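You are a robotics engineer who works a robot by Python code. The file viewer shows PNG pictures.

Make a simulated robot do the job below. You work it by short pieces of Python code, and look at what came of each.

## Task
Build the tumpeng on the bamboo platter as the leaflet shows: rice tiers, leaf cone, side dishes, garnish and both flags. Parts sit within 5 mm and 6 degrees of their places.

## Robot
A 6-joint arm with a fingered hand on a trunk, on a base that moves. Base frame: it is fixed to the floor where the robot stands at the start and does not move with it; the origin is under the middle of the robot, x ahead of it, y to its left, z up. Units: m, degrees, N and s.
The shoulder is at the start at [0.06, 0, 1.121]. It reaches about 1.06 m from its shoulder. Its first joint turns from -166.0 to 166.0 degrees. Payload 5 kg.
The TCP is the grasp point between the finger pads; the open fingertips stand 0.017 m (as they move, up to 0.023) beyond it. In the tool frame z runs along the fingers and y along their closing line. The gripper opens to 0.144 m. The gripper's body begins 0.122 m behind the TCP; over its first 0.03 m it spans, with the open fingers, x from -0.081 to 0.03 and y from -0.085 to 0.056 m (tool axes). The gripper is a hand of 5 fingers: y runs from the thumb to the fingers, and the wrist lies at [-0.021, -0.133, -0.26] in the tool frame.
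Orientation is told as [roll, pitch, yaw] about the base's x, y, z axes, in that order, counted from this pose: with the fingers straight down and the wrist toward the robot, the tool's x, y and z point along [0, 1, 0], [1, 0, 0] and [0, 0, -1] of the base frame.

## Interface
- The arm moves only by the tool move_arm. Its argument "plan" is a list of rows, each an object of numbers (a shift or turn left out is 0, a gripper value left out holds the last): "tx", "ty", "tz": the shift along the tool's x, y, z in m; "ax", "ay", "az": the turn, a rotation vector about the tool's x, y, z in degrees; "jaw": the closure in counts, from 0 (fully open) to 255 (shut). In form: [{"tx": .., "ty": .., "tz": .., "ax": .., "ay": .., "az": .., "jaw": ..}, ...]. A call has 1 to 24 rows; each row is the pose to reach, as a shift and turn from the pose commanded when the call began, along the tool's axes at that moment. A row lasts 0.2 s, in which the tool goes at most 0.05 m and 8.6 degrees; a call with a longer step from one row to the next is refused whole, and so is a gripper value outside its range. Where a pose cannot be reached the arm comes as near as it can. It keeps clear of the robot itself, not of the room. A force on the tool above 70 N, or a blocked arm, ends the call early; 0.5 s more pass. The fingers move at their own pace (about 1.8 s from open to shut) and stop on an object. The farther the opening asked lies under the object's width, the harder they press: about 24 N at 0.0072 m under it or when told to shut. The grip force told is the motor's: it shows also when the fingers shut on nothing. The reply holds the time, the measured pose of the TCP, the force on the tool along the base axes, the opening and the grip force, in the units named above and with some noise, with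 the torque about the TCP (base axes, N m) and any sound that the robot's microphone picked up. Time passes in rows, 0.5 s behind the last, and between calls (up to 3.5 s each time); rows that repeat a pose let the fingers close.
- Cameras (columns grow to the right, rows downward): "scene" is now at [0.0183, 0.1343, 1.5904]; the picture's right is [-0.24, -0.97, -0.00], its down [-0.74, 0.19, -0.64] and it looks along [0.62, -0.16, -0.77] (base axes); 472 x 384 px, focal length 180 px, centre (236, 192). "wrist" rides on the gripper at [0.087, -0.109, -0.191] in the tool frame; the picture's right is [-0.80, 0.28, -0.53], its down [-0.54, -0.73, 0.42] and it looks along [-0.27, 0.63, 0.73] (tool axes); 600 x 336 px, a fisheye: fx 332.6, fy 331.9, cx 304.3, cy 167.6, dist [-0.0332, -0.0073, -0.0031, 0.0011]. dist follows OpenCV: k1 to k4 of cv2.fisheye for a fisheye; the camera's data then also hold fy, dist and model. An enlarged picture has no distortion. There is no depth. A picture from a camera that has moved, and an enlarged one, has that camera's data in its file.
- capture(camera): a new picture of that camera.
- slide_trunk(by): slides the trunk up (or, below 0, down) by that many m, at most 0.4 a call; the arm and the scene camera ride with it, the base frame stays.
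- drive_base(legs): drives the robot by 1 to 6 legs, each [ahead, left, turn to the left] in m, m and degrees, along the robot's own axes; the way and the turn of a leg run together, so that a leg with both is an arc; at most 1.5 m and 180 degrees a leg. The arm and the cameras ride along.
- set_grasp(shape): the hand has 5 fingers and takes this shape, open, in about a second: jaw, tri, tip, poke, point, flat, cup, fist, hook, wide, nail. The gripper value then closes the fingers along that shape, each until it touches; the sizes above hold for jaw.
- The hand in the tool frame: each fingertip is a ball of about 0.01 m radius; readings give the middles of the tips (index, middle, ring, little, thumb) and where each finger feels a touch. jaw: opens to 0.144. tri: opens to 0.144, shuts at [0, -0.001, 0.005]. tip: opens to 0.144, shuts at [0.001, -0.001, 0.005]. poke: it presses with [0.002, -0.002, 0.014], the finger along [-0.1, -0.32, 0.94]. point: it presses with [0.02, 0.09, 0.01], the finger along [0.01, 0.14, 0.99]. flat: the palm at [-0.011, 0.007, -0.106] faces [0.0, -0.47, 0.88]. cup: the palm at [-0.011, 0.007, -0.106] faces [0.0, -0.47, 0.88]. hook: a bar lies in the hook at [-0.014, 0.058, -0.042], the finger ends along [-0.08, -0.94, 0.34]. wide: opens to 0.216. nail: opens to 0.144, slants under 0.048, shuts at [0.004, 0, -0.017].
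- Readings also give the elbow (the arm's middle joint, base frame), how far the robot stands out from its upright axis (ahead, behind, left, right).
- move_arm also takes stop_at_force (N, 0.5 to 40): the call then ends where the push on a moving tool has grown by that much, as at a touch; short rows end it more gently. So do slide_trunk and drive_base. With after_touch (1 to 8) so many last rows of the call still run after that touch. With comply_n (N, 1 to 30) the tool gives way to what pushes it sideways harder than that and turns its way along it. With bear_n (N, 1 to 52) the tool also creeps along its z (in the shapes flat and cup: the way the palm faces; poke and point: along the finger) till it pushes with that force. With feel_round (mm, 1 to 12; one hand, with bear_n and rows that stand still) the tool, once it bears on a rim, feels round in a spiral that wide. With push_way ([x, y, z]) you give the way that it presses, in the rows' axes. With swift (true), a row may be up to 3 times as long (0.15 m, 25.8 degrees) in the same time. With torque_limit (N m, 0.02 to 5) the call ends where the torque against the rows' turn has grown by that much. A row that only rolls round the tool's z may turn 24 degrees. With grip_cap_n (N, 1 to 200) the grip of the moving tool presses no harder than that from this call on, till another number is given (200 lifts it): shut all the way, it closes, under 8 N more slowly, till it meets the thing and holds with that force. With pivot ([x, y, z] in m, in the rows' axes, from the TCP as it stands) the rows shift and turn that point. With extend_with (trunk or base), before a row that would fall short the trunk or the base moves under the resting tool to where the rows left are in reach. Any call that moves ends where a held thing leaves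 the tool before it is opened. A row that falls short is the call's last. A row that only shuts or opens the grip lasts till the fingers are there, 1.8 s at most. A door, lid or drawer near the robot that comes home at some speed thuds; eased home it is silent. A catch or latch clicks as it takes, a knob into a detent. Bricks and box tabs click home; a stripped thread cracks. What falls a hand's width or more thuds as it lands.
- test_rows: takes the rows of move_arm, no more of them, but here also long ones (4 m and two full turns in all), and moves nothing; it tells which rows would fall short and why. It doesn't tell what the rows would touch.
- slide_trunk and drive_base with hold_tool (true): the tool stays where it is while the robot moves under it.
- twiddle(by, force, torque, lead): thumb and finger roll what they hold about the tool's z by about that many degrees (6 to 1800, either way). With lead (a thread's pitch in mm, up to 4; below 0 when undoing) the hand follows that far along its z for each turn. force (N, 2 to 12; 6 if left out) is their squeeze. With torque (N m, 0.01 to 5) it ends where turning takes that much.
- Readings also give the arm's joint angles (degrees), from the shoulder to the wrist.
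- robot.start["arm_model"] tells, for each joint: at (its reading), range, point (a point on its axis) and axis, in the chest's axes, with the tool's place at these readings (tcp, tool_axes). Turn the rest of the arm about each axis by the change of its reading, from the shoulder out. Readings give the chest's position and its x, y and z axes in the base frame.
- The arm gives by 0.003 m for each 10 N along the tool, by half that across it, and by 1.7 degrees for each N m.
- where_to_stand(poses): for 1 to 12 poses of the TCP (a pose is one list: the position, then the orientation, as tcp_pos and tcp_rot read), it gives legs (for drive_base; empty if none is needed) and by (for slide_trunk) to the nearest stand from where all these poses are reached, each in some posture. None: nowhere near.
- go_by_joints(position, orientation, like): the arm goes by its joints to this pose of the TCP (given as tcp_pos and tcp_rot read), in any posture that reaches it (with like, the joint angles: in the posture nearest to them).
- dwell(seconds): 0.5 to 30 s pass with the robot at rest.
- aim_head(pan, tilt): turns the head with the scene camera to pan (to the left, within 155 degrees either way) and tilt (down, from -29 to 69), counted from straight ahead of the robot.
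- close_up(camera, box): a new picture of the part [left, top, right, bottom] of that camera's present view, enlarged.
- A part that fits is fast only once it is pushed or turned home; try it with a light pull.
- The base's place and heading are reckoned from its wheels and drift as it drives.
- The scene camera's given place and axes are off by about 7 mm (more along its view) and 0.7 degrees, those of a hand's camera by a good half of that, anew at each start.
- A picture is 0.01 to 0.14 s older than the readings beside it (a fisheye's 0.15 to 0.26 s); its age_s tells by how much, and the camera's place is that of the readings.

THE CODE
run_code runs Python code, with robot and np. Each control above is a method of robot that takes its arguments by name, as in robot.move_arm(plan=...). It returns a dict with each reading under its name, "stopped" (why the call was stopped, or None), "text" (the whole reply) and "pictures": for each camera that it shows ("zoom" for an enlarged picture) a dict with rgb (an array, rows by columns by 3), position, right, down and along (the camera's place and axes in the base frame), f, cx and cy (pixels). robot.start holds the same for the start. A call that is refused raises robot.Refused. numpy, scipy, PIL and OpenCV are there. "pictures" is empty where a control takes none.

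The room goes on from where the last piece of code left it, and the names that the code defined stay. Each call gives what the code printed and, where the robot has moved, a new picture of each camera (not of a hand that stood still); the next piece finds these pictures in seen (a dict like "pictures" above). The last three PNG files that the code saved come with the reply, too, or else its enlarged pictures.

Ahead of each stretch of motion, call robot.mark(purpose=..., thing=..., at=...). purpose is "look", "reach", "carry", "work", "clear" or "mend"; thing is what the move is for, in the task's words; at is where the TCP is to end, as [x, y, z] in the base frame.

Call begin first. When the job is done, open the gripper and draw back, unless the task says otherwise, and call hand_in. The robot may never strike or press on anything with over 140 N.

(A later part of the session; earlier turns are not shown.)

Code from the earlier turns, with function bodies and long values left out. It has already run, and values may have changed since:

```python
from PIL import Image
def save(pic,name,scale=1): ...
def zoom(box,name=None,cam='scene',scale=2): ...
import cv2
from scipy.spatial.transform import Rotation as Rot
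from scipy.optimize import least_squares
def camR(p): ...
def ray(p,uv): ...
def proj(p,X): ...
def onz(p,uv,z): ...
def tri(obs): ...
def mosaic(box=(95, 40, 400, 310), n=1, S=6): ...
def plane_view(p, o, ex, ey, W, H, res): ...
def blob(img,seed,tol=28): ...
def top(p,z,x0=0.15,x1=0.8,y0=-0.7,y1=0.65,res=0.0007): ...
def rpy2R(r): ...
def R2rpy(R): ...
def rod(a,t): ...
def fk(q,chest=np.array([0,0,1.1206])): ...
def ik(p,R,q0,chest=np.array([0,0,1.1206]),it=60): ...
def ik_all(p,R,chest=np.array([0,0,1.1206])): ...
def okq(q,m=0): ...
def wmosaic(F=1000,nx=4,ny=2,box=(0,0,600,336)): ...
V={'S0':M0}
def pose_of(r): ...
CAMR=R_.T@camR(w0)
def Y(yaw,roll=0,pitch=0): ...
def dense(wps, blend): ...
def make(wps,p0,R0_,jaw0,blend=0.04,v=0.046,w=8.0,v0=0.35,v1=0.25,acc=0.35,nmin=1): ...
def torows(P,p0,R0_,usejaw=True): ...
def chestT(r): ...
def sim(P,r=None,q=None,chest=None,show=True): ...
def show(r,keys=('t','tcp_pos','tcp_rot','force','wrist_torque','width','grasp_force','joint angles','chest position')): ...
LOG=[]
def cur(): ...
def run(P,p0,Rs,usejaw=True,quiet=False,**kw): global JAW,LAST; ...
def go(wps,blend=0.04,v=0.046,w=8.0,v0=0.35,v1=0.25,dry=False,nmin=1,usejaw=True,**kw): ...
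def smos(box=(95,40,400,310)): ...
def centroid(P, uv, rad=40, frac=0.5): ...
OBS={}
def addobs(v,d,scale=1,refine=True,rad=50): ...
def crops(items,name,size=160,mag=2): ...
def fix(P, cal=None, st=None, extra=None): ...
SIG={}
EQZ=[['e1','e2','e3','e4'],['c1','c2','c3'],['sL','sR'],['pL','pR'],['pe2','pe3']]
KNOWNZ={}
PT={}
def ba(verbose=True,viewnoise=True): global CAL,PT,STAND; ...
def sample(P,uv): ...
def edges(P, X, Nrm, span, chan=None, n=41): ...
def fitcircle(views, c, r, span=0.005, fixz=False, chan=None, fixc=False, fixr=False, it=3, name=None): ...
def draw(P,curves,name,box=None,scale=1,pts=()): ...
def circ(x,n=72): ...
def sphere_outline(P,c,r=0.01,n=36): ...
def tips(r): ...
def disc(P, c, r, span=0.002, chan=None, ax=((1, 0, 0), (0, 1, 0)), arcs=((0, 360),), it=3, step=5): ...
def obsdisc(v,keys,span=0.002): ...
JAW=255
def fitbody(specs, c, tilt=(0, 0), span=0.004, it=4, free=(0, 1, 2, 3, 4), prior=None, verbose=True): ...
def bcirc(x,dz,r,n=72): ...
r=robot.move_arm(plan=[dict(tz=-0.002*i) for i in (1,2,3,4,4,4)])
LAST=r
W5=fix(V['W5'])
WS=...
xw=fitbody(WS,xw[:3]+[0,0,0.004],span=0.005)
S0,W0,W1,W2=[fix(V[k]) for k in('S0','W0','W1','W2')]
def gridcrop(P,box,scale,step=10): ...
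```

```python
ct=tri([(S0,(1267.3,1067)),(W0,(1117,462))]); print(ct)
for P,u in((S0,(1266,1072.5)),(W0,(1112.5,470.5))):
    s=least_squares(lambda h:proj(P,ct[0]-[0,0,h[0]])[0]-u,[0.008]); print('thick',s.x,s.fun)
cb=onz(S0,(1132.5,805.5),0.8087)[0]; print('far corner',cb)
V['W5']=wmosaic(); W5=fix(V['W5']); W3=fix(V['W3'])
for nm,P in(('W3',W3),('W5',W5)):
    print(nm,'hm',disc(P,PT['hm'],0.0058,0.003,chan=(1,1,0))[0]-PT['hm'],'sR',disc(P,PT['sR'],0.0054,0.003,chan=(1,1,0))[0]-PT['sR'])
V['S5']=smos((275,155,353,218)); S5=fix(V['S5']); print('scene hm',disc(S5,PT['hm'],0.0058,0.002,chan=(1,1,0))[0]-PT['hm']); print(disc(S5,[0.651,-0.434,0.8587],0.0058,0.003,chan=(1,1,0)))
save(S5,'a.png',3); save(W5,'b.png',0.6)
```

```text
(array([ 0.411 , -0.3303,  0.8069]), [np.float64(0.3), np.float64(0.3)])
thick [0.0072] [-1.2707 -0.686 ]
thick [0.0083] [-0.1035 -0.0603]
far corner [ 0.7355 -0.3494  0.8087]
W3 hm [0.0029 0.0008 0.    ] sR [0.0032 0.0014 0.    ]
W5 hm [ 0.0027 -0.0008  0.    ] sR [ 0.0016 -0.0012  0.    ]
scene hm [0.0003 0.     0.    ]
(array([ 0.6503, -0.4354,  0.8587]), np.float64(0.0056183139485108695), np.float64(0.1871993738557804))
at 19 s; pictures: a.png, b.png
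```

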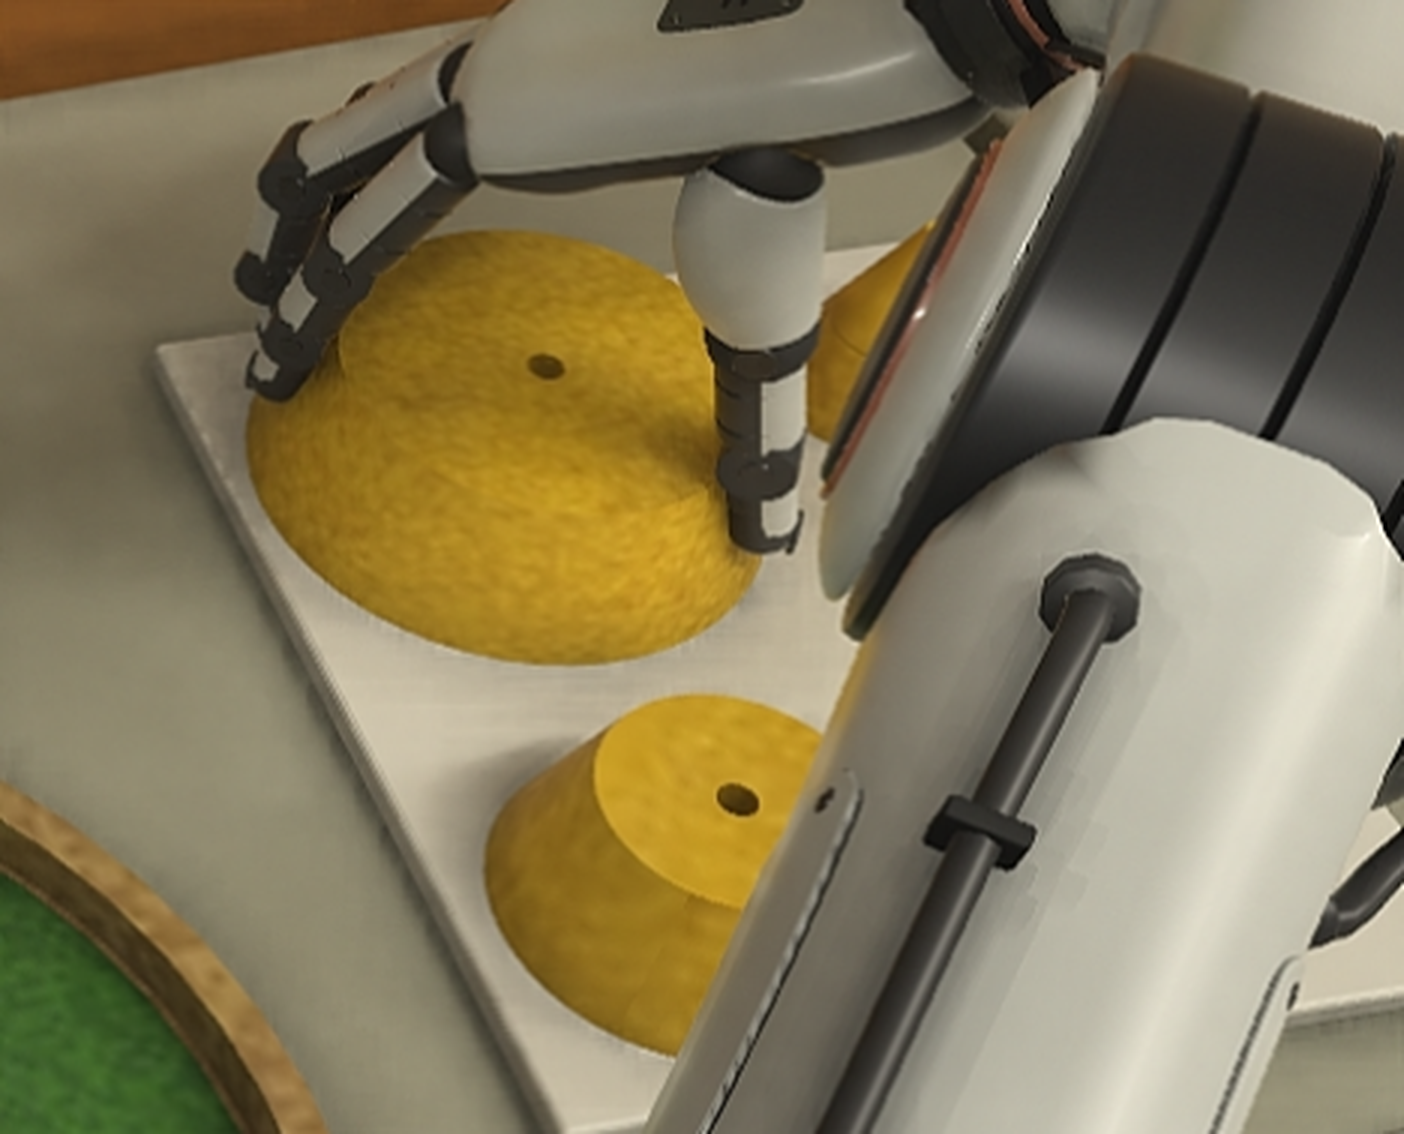

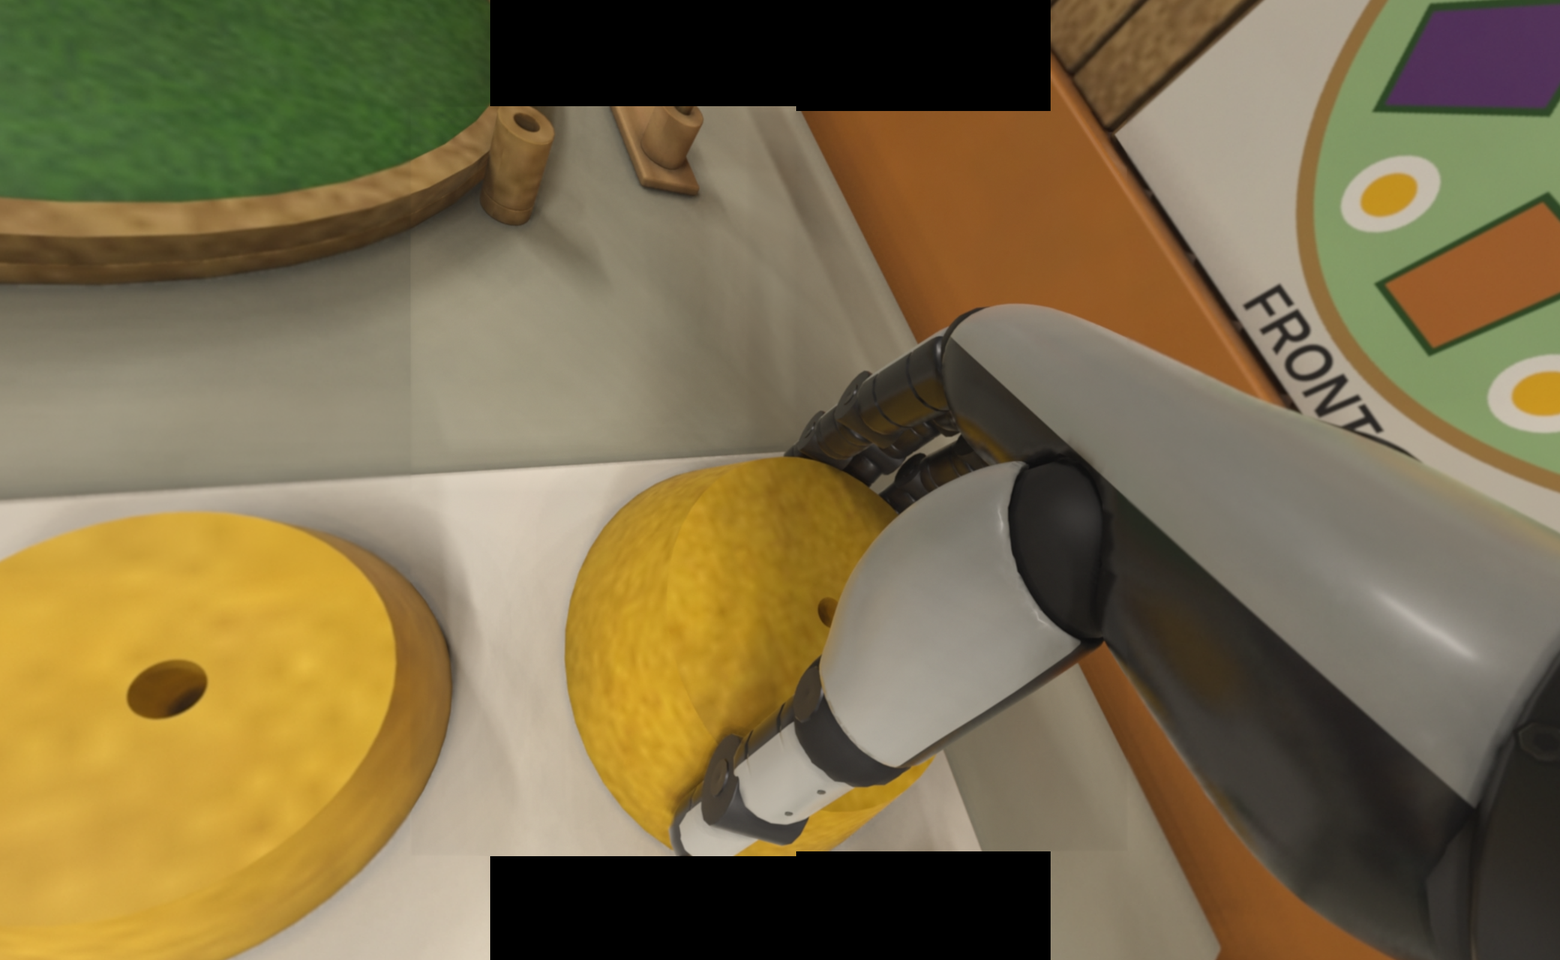

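```python
fl={'topL':((838.5,727),(1072,168)),'topR':((962,706),(1130,271))}
for k,(a,b) in fl.items(): print(k,tri([(S0,a),(W1,np.array(b)/0.7)]))
X=tri([(S0,(962,706)),(W1,np.array((1130,271))/0.7)])[0]
print('cloth end',onz(S0,(1043,699),X[2]-0.002))
cen=np.array([0.6953,-0.3851]); R2=Y(-38)
p0,Rs=cur(); tgt=np.r_[cen,p0[2]]+0.0122*R2[:,0]
P,Q=go([(tgt,R2)],w=6.5,dry=True); print(Q.round(0))
print(robot.test_rows(plan=torows(P,p0,Rs))['text'])
```

```text
topL (array([ 0.7073, -0.0283,  1.0024]), [np.float64(0.3), np.float64(0.3)])
topR (array([ 0.7076, -0.1379,  1.0029]), [np.float64(0.2), np.float64(0.2)])
cloth end [[ 0.7018 -0.2101  1.0009]]
rows 16 min [  31.   44.    0.   47.  -24.   13. -131.] max [47. 66.  0. 88. 40. 87. 22.] step [ 2.  3.  0.  5. 16.  7. 22.] end [ 31.  44.   0.  88. -24.  15.  22.] OK
[[  47.   66.    0.   47.   14.   87. -131.]
 [  47.   64.    0.   50.   16.   84. -129.]
 [  47.   62.    0.   54.   19.   78. -125.]
 [  46.   59.    0.   60.   23.   71. -119.]
 [  46.   56.    0.   65.   27.   64. -114.]
 [  45.   54.    0.   69.   31.   57. -108.]
 [  44.   52.    0.   73.   34.   51. -102.]
 [  43.   50.    0.   77.   37.   44.  -96.]
 [  41.   48.    0.   80.   39.   38.  -89.]
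 [  40.   47.    0.   82.   40.   32.  -81.]
 [  38.   45.    0.   84.   39.   26.  -72.]
 [  37.   45.    0.   86.   35.   21.  -59.]
 [  35.   44.    0.   87.   24.   16.  -41.]
 [  33.   44.    0.   88.    8.   14.  -18.]
 [  32.   44.    0.   88.   -7.   13.    1.]
 [  31.   44.    0.   88.  -18.   14.   14.]
 [  31.   44.    0.   88.  -24.   15.   22.]]
every row is in reach
fingertips at the last pose, as now bent (base frame): [[0.765, -0.413, 0.843], [0.754, -0.436, 0.843], [0.736, -0.45, 0.848], [0.72, -0.467, 0.871], [0.637, -0.326, 0.846]]
at 19 s; pictures: scene, wrist
```

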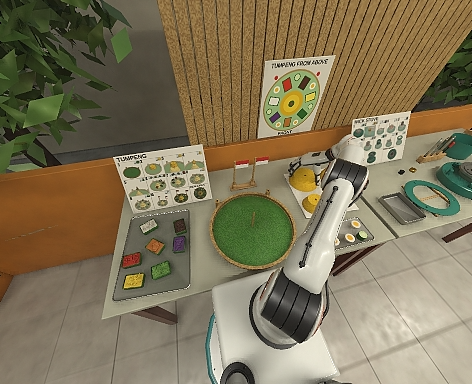

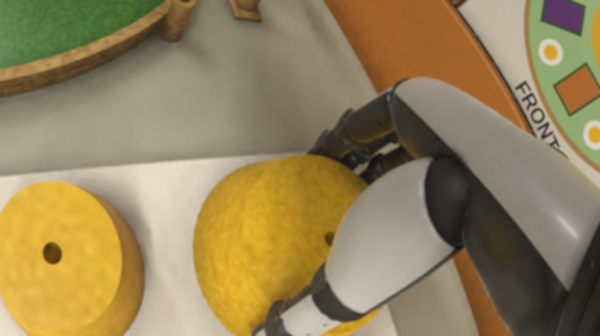

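```python
cen=np.array([0.6879,-0.3757]); R2=Y(-30)
p0,Rs=cur(); tgt=np.r_[cen,p0[2]-0.002]+0.0122*R2[:,0]
robot.mark(purpose='mend',thing='big rice tier',at=tgt.tolist())
P=make([(tgt,R2)],p0,Rs,JAW,w=6.0); sim(P); P+=[P[-1]]
r=run(P,p0,Rs,usejaw=False); print(r['fingertips'])
V['W6']=wmosaic(); W6=fix(V['W6']); save(W6,'a.png',0.6)
V['S6']=smos((225,120,375,245)); S6=fix(V['S6']); save(S6,'b.png',1.5)
```

```text
rows 16 min [  32.   42.    0.   47.    4.   12. -131.] max [ 47.  66.   0.  90.  42.  87. -12.] step [ 2.  3.  0.  5. 10.  7. 14.] end [ 32.  42.   0.  90.   4.  12. -12.] OK
stopped: None | t=22.4 tcp_pos=[0.6945, -0.3653, 0.8483] tcp_rot=[0.4, 0.1, -29.8] force=[-1.0, -1.8, -0.9] wrist_torque=[0.02, 0.04, 0.05] width=0.1349 grasp_force=23.4 joint angles=[32.1, 42.3, 0.0, 89.9, 5.9, 12.6, -13.7] chest position=[0.0017, -0.0008, 1.1194]
  > touch: [[0.0066, 0.0656, 0.0088], [-0.0149, 0.0689, 0.0085], [-0.0377, 0.0624, 0.0037], -, [-0.0012, -0.0729, 0.0018]]
[[0.0082, 0.0701, 0.0071], [-0.0161, 0.0767, 0.0058], [-0.0387, 0.0707, 0.0007], [-0.0611, 0.0703, -0.0226], [0.0004, -0.0827, 0.0026]]
at 22 s; pictures: scene, wrist, a.png, b.png
```

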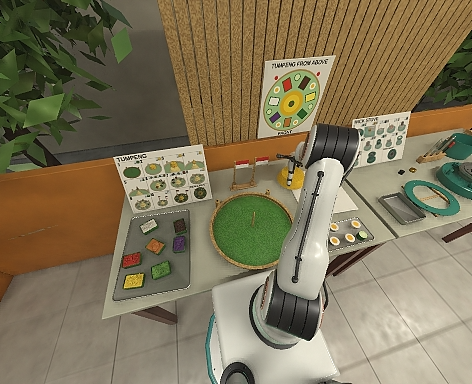

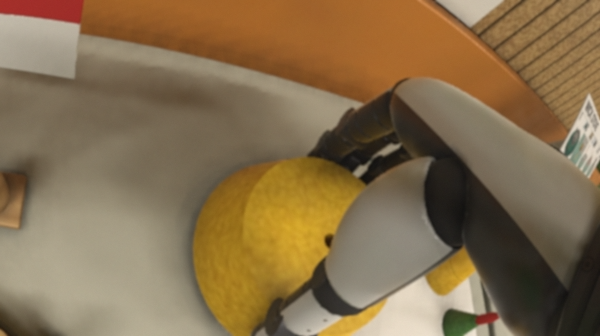

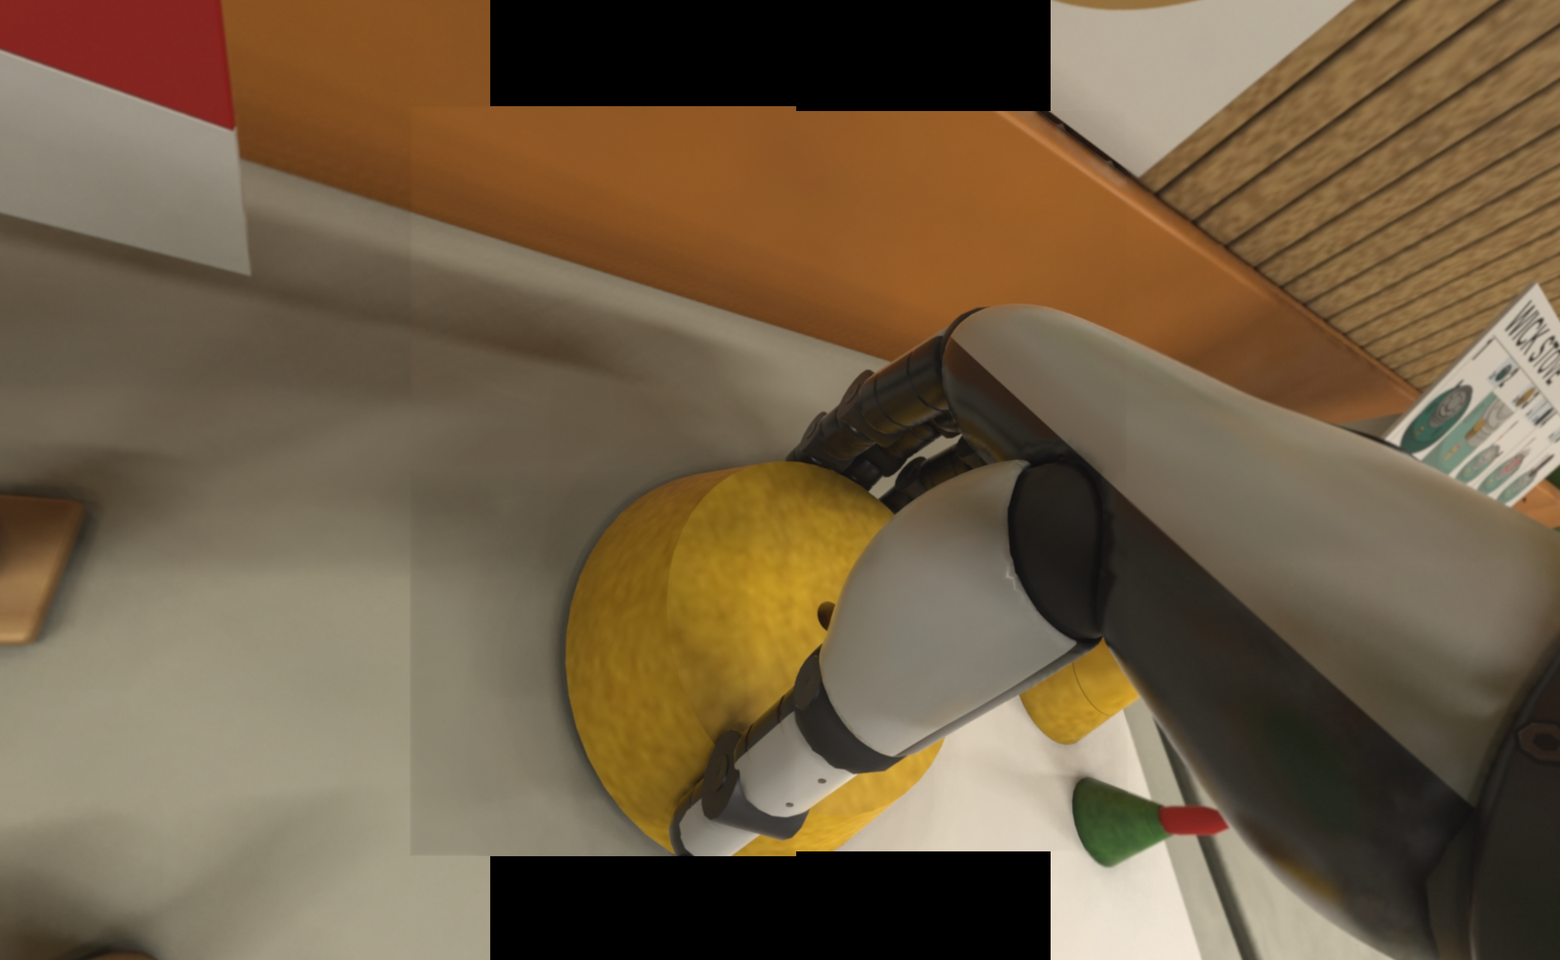

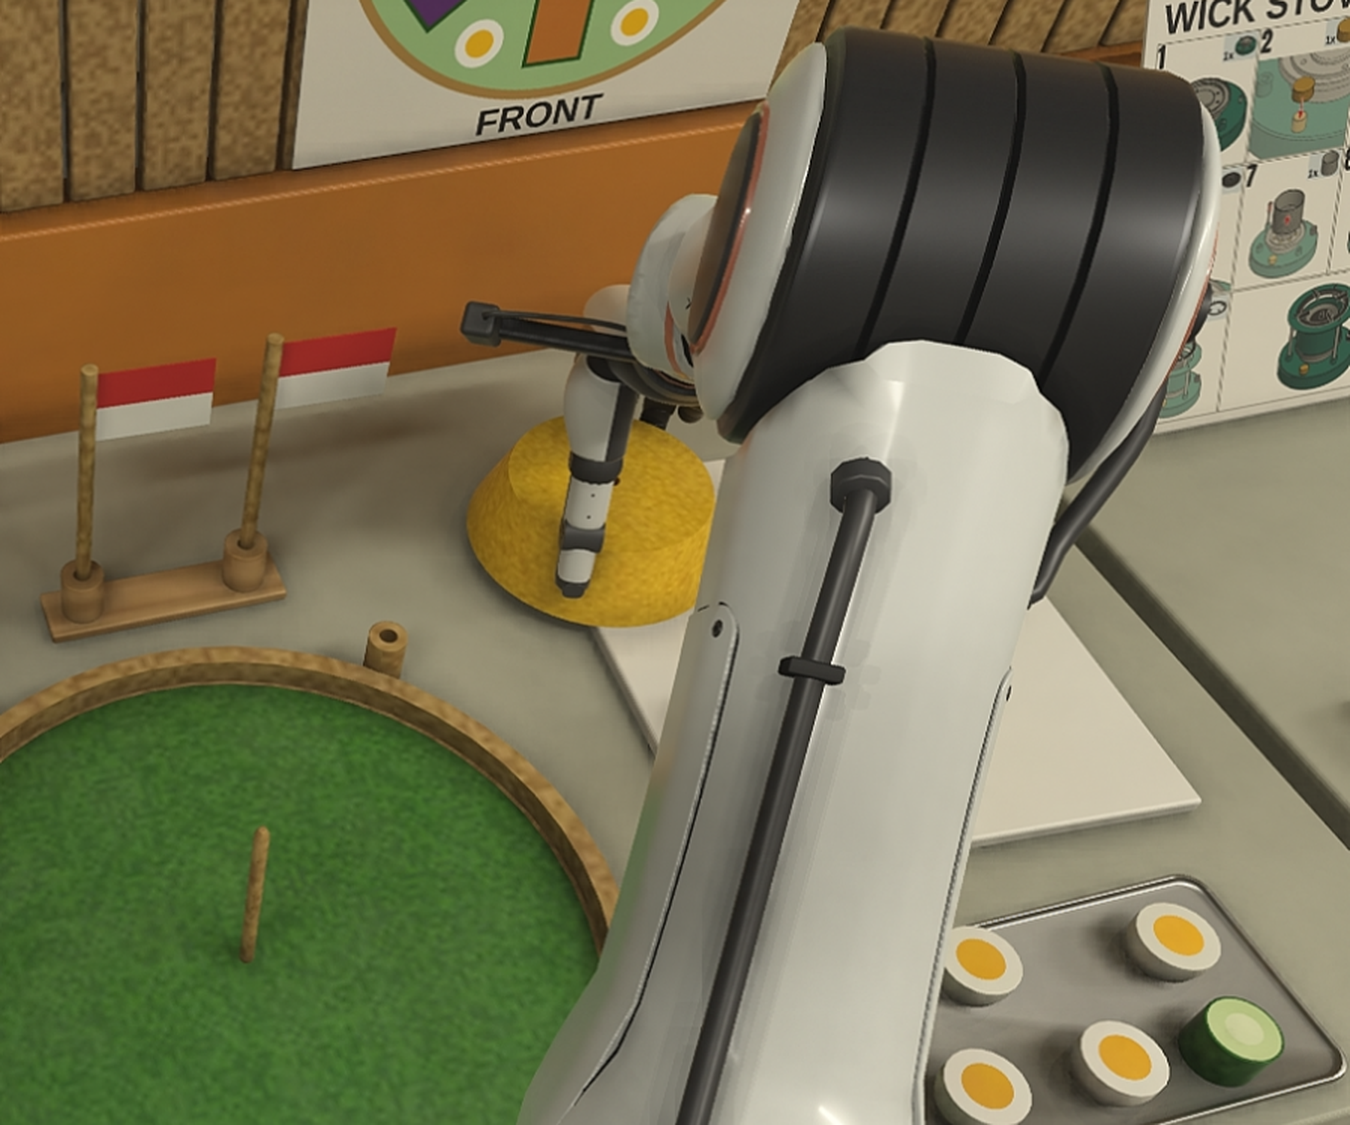

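```python
p5=np.array([0.6422,-0.4262,0.8465]);R5=rpy2R([-0.1,-0.1,44.9])
def inplane(P,uv,p,R,x):
    d=R.T@ray(P,uv)[0]; o=R.T@(P['position']-p); return o+d*(x-o[0])/d[0]
for nm,u,x in(('th tip',(762,530),0),('th IP',(757,470),0),('th MCP',(762,355),0),('th CMC',(765,180),0),('ix tip',(275,378),.009),('ix DIP',(292,345),.009),('ix PIP',(330,272),.009),('ix MCP',(455,140),.009),('mid DIP',(255,275),-.016),('mid PIP',(285,172),-.016)):
    print(nm,inplane(S5,np.array(u)/3,p5,R5,x))
p1,R1=cur()
c0=np.r_[(p1-0.012*R1[:,0]-0.004*R1[:,1])[:2],0.8587]
WS=[(W6,0,0.066,[(-55,10)],(1,1,0)),(W6,-0.05,0.085,[(40,130)],None),(W6,0,0.0059,[(0,120)],(1,1,0))]
xw=fitbody(WS,c0,span=0.005,free=(0,1))
SS=[(S6,-0.05,0.085,[(70,210)],None)]
xs=fitbody(SS,c0,span=0.005,free=(0,1))
print('in tool',R1.T@(xw[:3]-p1),R1.T@(xs[:3]-p1))
draw(W6,[bcirc(xw,0,.066),bcirc(xw,-.05,.085),bcirc(xw,0,.0059,12)],'a.png',scale=1.3)
draw(S6,[bcirc(xs,0,.066),bcirc(xs,-.05,.085),np.linspace([0.411,-0.3303,0.8087],[0.7355,-0.3494,0.8087],60),np.linspace([0.718,-0.648,0.8087],[0.7355,-0.3494,0.8087],60)],'b.png',scale=3)
```

```text
th tip [ 0.     -0.0806  0.0098]
th IP [-0.     -0.0714 -0.0128]
th MCP [ 0.     -0.0582 -0.0564]
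th CMC [ 0.     -0.0384 -0.1176]
ix tip [0.009  0.0767 0.0141]
ix DIP [ 0.009   0.0747 -0.0021]
ix PIP [ 0.009   0.0703 -0.0368]
ix MCP [ 0.009   0.0471 -0.102 ]
mid DIP [-0.016   0.0969 -0.0029]
mid PIP [-0.016   0.0971 -0.0482]
body [ 0.689  -0.3772  0.8587] tilt [0. 0.] mad 0.09
body [ 0.6845 -0.373   0.8587] tilt [0. 0.] mad 0.22
in tool [-0.013   0.0011 -0.0105] [-0.0116 -0.0048 -0.0105]
at 22 s; pictures: a.png, b.png
```

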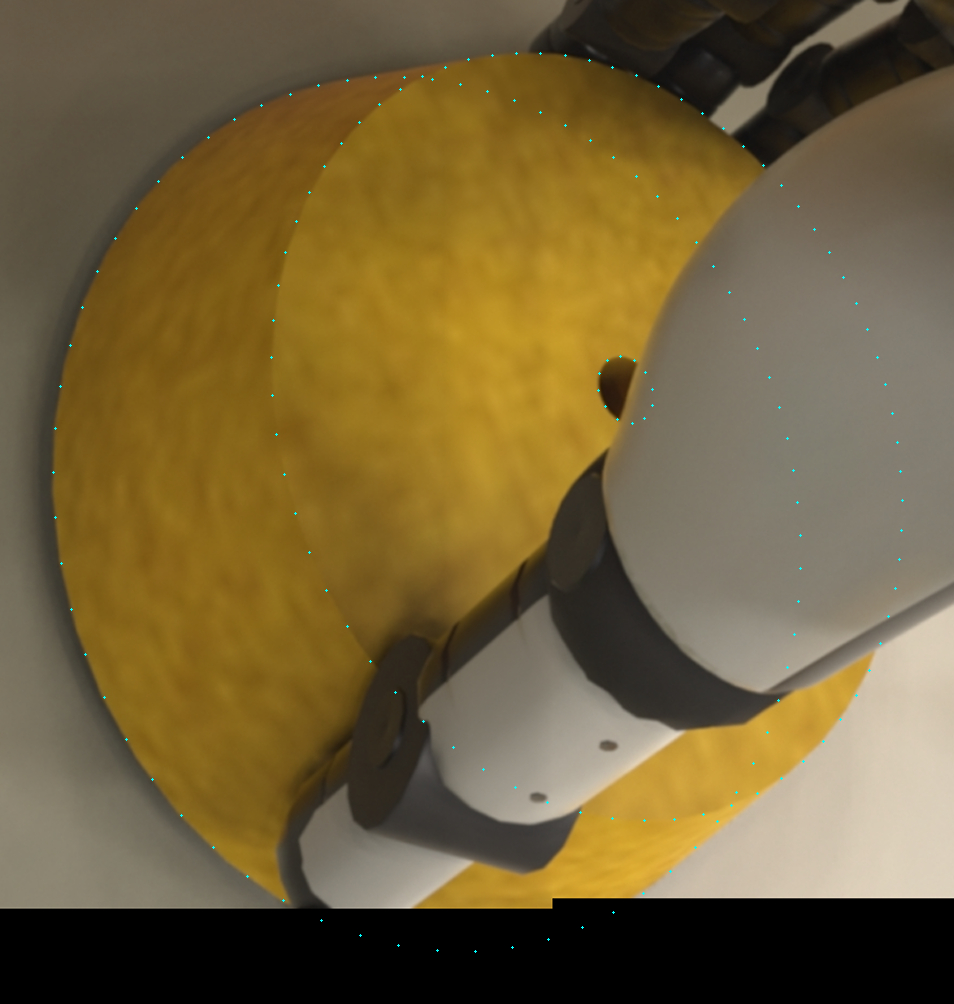

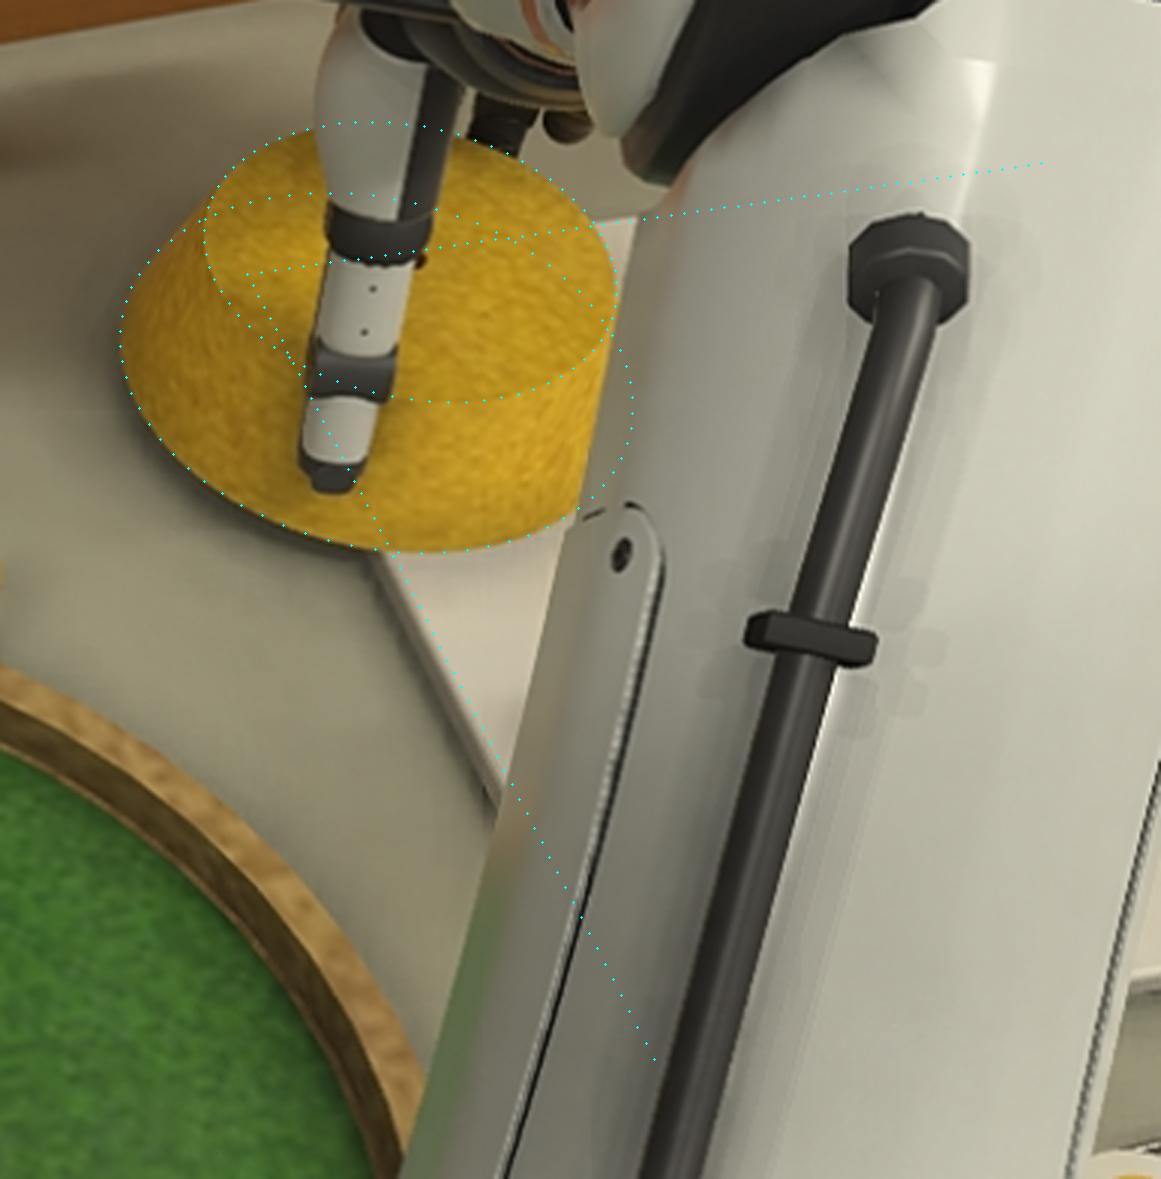

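```python
r5={'tcp_pos':[0.6422,-0.4262,0.8465],'tcp_rot':[-0.1,-0.1,44.9],'fingertips':[[0.0093, 0.0732, 0.0057], [-0.0172, 0.0776, 0.006], [-0.038, 0.0715, 0.0007], [-0.0611, 0.0703, -0.0226], [-0.0011, -0.0815, 0.0036]]}
draw(S5,[sphere_outline(S5,c,0.009) for c in tips(r5)[[0,4]]],'a.png',scale=5)
draw(S6,[sphere_outline(S6,tips(LAST)[4],0.009),sphere_outline(S6,W6['position'],0.012)],'b.png',scale=4)
ch=tri([(S0,(1442,816)),(W0,np.array((1065,340))/0.7)]); print('chili',ch)
fc=tri([(S0,(1037.5,740)),(S6,np.array((388,393))/1.5)])
cl=onz(S0,(1037.5,740),0.962)
st=onz(S0,(970,873),0.808)
draw(W6,[],'c.png',box=[0,0,2600,1600],scale=0.6,pts=[ch[0],cl[0],st[0]])
```

```text
chili (array([ 0.584 , -0.5791,  0.8802]), [np.float64(1.0), np.float64(1.0)])
at 22 s; pictures: a.png, b.png, c.png
```

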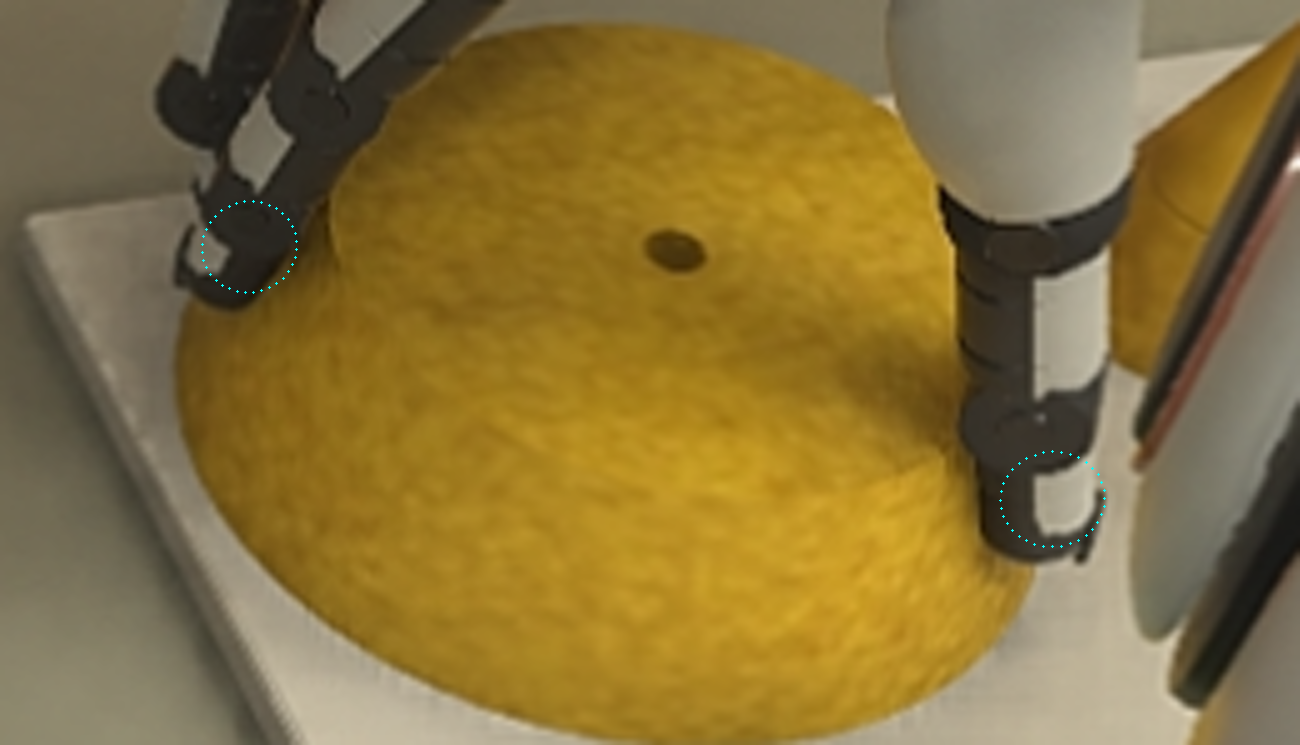

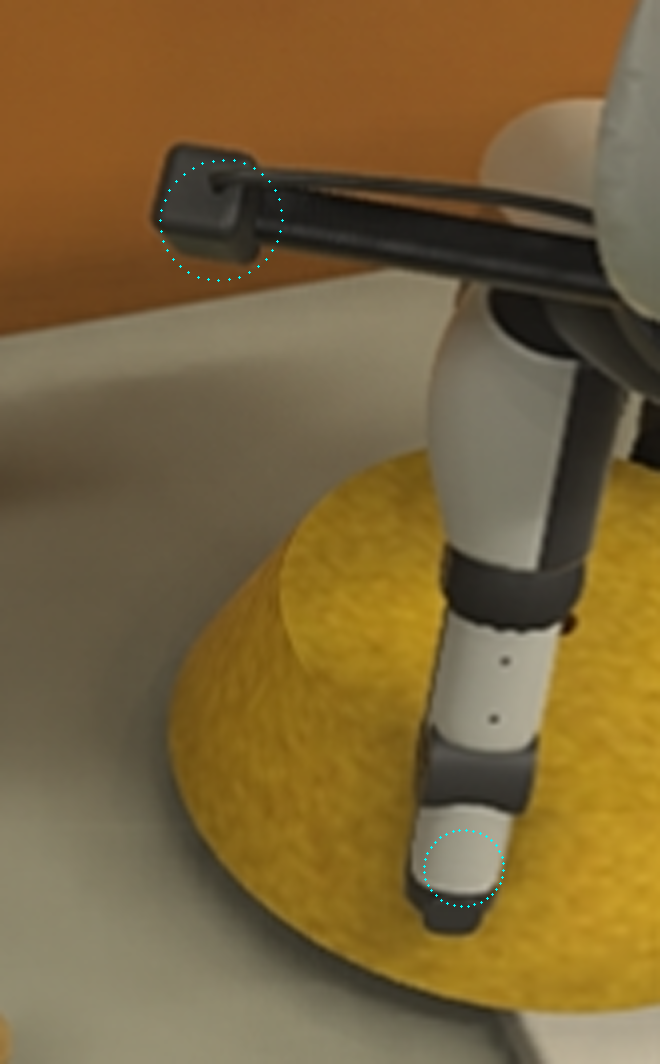

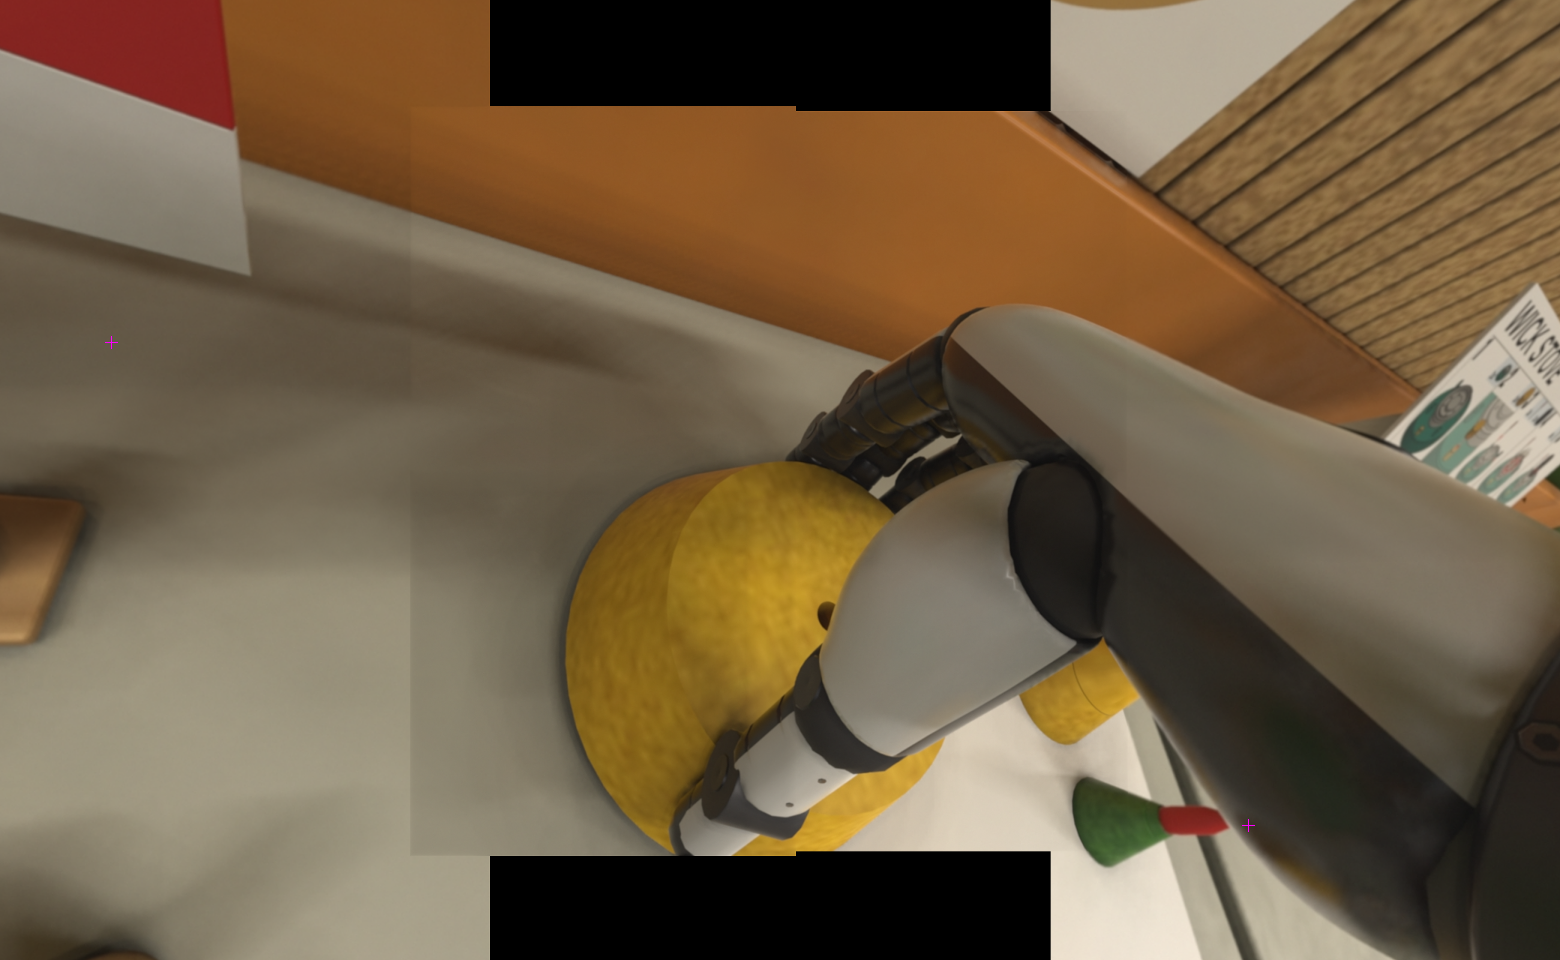

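```python
def wpose():
    b=robot.capture(camera='wrist')['pictures']['wrist']; return b
b0=wpose()
r=robot.move_arm(plan=[dict(jaw=44)]); LAST=r; JAW=44; show(r); print(r['fingertips'])
b1=wpose()
for b in(b0,b1): print(b['position'],b['right'],b['along'],b['age_s'])
for v in('W3','W4','W5'): print(v,V[v]['position'],V[v]['right'],V[v]['along'])
V['W7']=wmosaic(); W7=fix(V['W7']); save(W7,'a.png',0.6)
def shift(A,B,box):
    l,t,r_,b=box; a=cv2.cvtColor(A['rgb'][t:b,l:r_],cv2.COLOR_RGB2GRAY).astype(np.float32); c=cv2.cvtColor(B['rgb'][t:b,l:r_],cv2.COLOR_RGB2GRAY).astype(np.float32)
    M=np.eye(2,3,dtype=np.float32); cv2.findTransformECC(a,c,M,cv2.MOTION_TRANSLATION); return M[:,2]
print(shift(W6,W7,(1760,1280,1960,1470)),shift(W6,W7,(10,790,200,1110)))
X=onz(W6,[(1860,1370),(100,950)],0.81); print(proj(W7,X)-[(1860,1370),(100,950)])
WS=[(W7,0,0.066,[(-55,10)],(1,1,0)),(W7,-0.05,0.085,[(40,130)],None),(W7,0,0.0059,[(0,120)],(1,1,0))]
xw=fitbody(WS,xw[:3],span=0.005,free=(0,1))
```

```text
stopped: None | t=23.9 tcp_pos=[0.694, -0.3651, 0.8478] tcp_rot=[0.2, 0.0, -29.7] force=[-0.9, 0.3, 0.0] wrist_torque=[0.03, 0.0, -0.01] width=0.1786 grasp_force=0.0 joint angles=[32.1, 42.3, 0.0, 89.9, 5.5, 12.5, -13.4] chest position=[0.0021, 0.0001, 1.1202]
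[[0.0076, 0.0983, -0.0071], [-0.0157, 0.0991, -0.005], [-0.0392, 0.0996, -0.0109], [-0.0615, 0.0963, -0.039], [-0.0006, -0.1003, -0.008]]
[ 0.6451 -0.2363  1.0402] [-0.1516 -0.8353  0.5285] [ 0.4139 -0.5392 -0.7334] 0.255
[ 0.6436 -0.2352  1.0391] [-0.1476 -0.8341  0.5315] [ 0.4118 -0.5404 -0.7337] 0.228
W3 [ 0.4962 -0.446   1.0702] [ 0.7597 -0.364   0.5388] [ 0.6371  0.2511 -0.7288]
W4 [ 0.5028 -0.442   1.0296] [ 0.7628 -0.3631  0.5351] [ 0.6335  0.2532 -0.7312]
W5 [ 0.5049 -0.4419  1.0361] [ 0.7628 -0.3621  0.5358] [ 0.634   0.2557 -0.7298]
[  6.3889 -16.1093] [ 7.3215 39.0847]
[[ -1.908   -6.2944]
 [  7.6595 -18.9855]]
body [ 0.6868 -0.3759  0.8587] tilt [0. 0.] mad 0.16
at 24 s; pictures: scene, wrist, a.png
```

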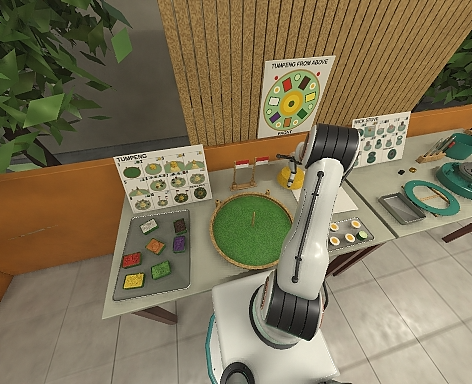

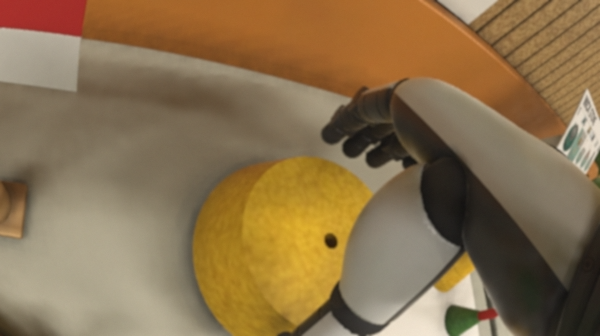

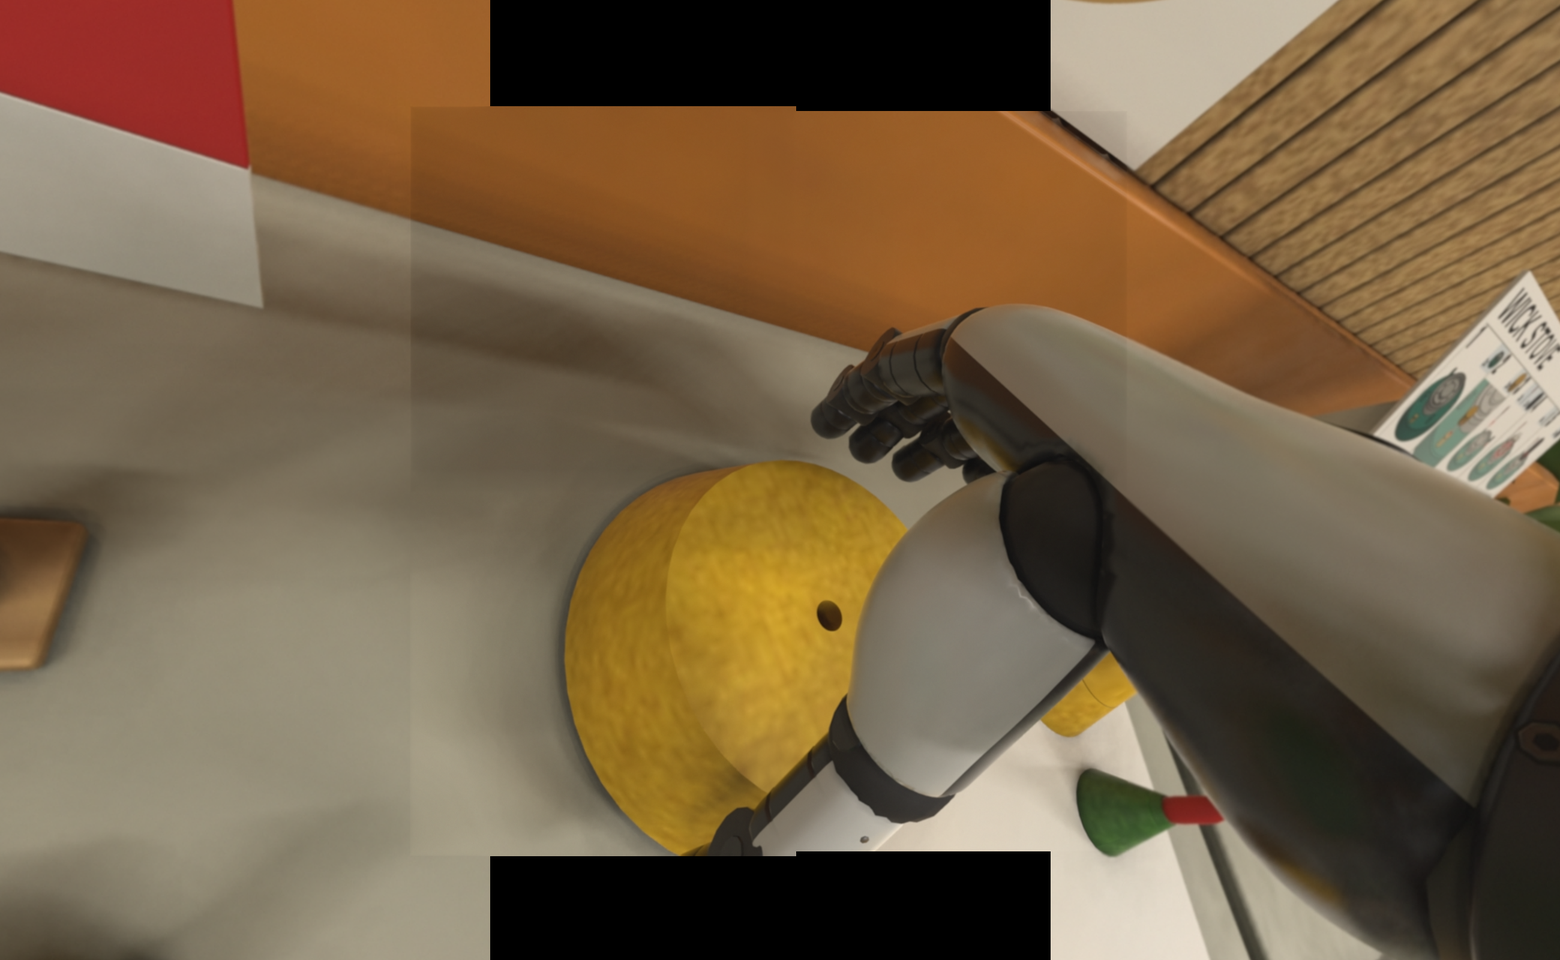

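```python
V['S7']=smos((255,140,333,203)); S7=fix(V['S7'])
xs=fitbody([(S7,-0.05,0.085,[(70,210)],None),(S7,0,0.066,[(-75,-40)],None),(S7,0,0.066,[(25,60)],None)],xs[:3],span=0.004,free=(0,1))
c,rr,m=disc(W7,xw[:3],0.0059,0.002,chan=(1,1,0)); print(c,rr,m)
PT['hb3']=xs[:3].copy(); OBS[('W7','hb3')]=proj(W7,c)[0]; OBS[('S7','hb3')]=proj(S7,xs[:3])[0]; SIG['hb3']=0.8
EQZ.append(['hb','hm','hb3'])
# leaf cone base centre as a shared point
lb=fitcircle([(S0,(100,240))],[0.584,-0.579,0.8087],0.021,fixz=True,name='leaf base scene')
c2,r2,m2=disc(W7,lb[:3],lb[3],0.004,arcs=((20,170),)); print('leaf base wrist',c2,r2,m2)
draw(W7,[circ([*c2,r2],36)],'a.png',scale=3)
draw(S7,[bcirc(xs,0,.066),bcirc(xs,-.05,.085),sphere_outline(S7,tips(LAST)[4],0.009)],'b.png',scale=3)
KNOWNZ['hb3']=(0.862,0.0015)
ba()
```

```text
body [ 0.6847 -0.373   0.8587] tilt [0. 0.] mad 0.36
[ 0.6871 -0.3756  0.8587] 0.0058228486573023265 0.037647862795025994
leaf base scene [ 0.5846 -0.5793  0.8087  0.0214] mad mm 0.17 56
leaf base wrist [ 0.5887 -0.5807  0.8087] 0.021394869193433155 0.076646807866022
scene [ 0.8 -1.5 -6.8] [ 0.73 -0.18  0.18] sd [1.1 1.6 1.3] [0.06 0.06 0.05]
wrist [-0.4  1.4 -3.4] [-0.12 -0.47  0.04] sd [0.9 0.8 1.1] [0.03 0.04 0.06]
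wall [-0.0033  0.9285] stands {0: array([0., 0., 0.])} cost 17.0 53
S0 rms 0.10 {}
S7 rms 0.18 {}
W0 rms 0.13 {}
W1 rms 0.16 {}
W2 rms 0.23 {}
W7 rms 0.10 {}
c1 [ 0.3253 -0.3259  0.8319] [0.4 0.5 1.5]
c2 [ 0.2549 -0.3197  0.832 ] [0.4 0.4 1.5]
c3 [ 0.2544 -0.5303  0.8316] [0.5 0.6 1.5]
e1 [ 0.3248 -0.4244  0.8293] [0.4 0.5 1.5]
e2 [ 0.2601 -0.3851  0.8293] [0.4 0.5 1.5]
e3 [ 0.2565 -0.4624  0.8293] [0.4 0.5 1.5]
e4 [ 0.3114 -0.5358  0.8293] [0.5 0.7 1.5]
hb [ 0.6374 -0.4392  0.8614] [0.4 0.6 1.4]
hb3 [ 0.6853 -0.3755  0.8613] [0.6 0.5 1.4]
hm [ 0.4748 -0.4044  0.8612] [0.4 0.5 1.4]
pL [ 0.9276 -0.2947  1.2908] [0.8 0.9 1.5]
pR [ 0.9269 -0.5207  1.2911] [1.  1.  1.5]
pc [ 0.9273 -0.408   1.1558] [0.7 0.8 1.5]
pcu [ 0.9277 -0.282   1.1272] [0.7 0.8 1.5]
pe [ 0.9276 -0.307   1.2364] [0.7 0.8 1.5]
pe2 [ 0.9269 -0.3512  1.04  ] [0.7 0.7 1.5]
pe3 [ 0.9269 -0.4633  1.0398] [0.8 0.9 1.5]
sL [0.6019 0.0924 0.8494] [0.5 0.6 1.5]
sR [ 0.6022 -0.1911  0.8493] [0.4 0.5 1.4]
at 24 s; pictures: a.png, b.png
```

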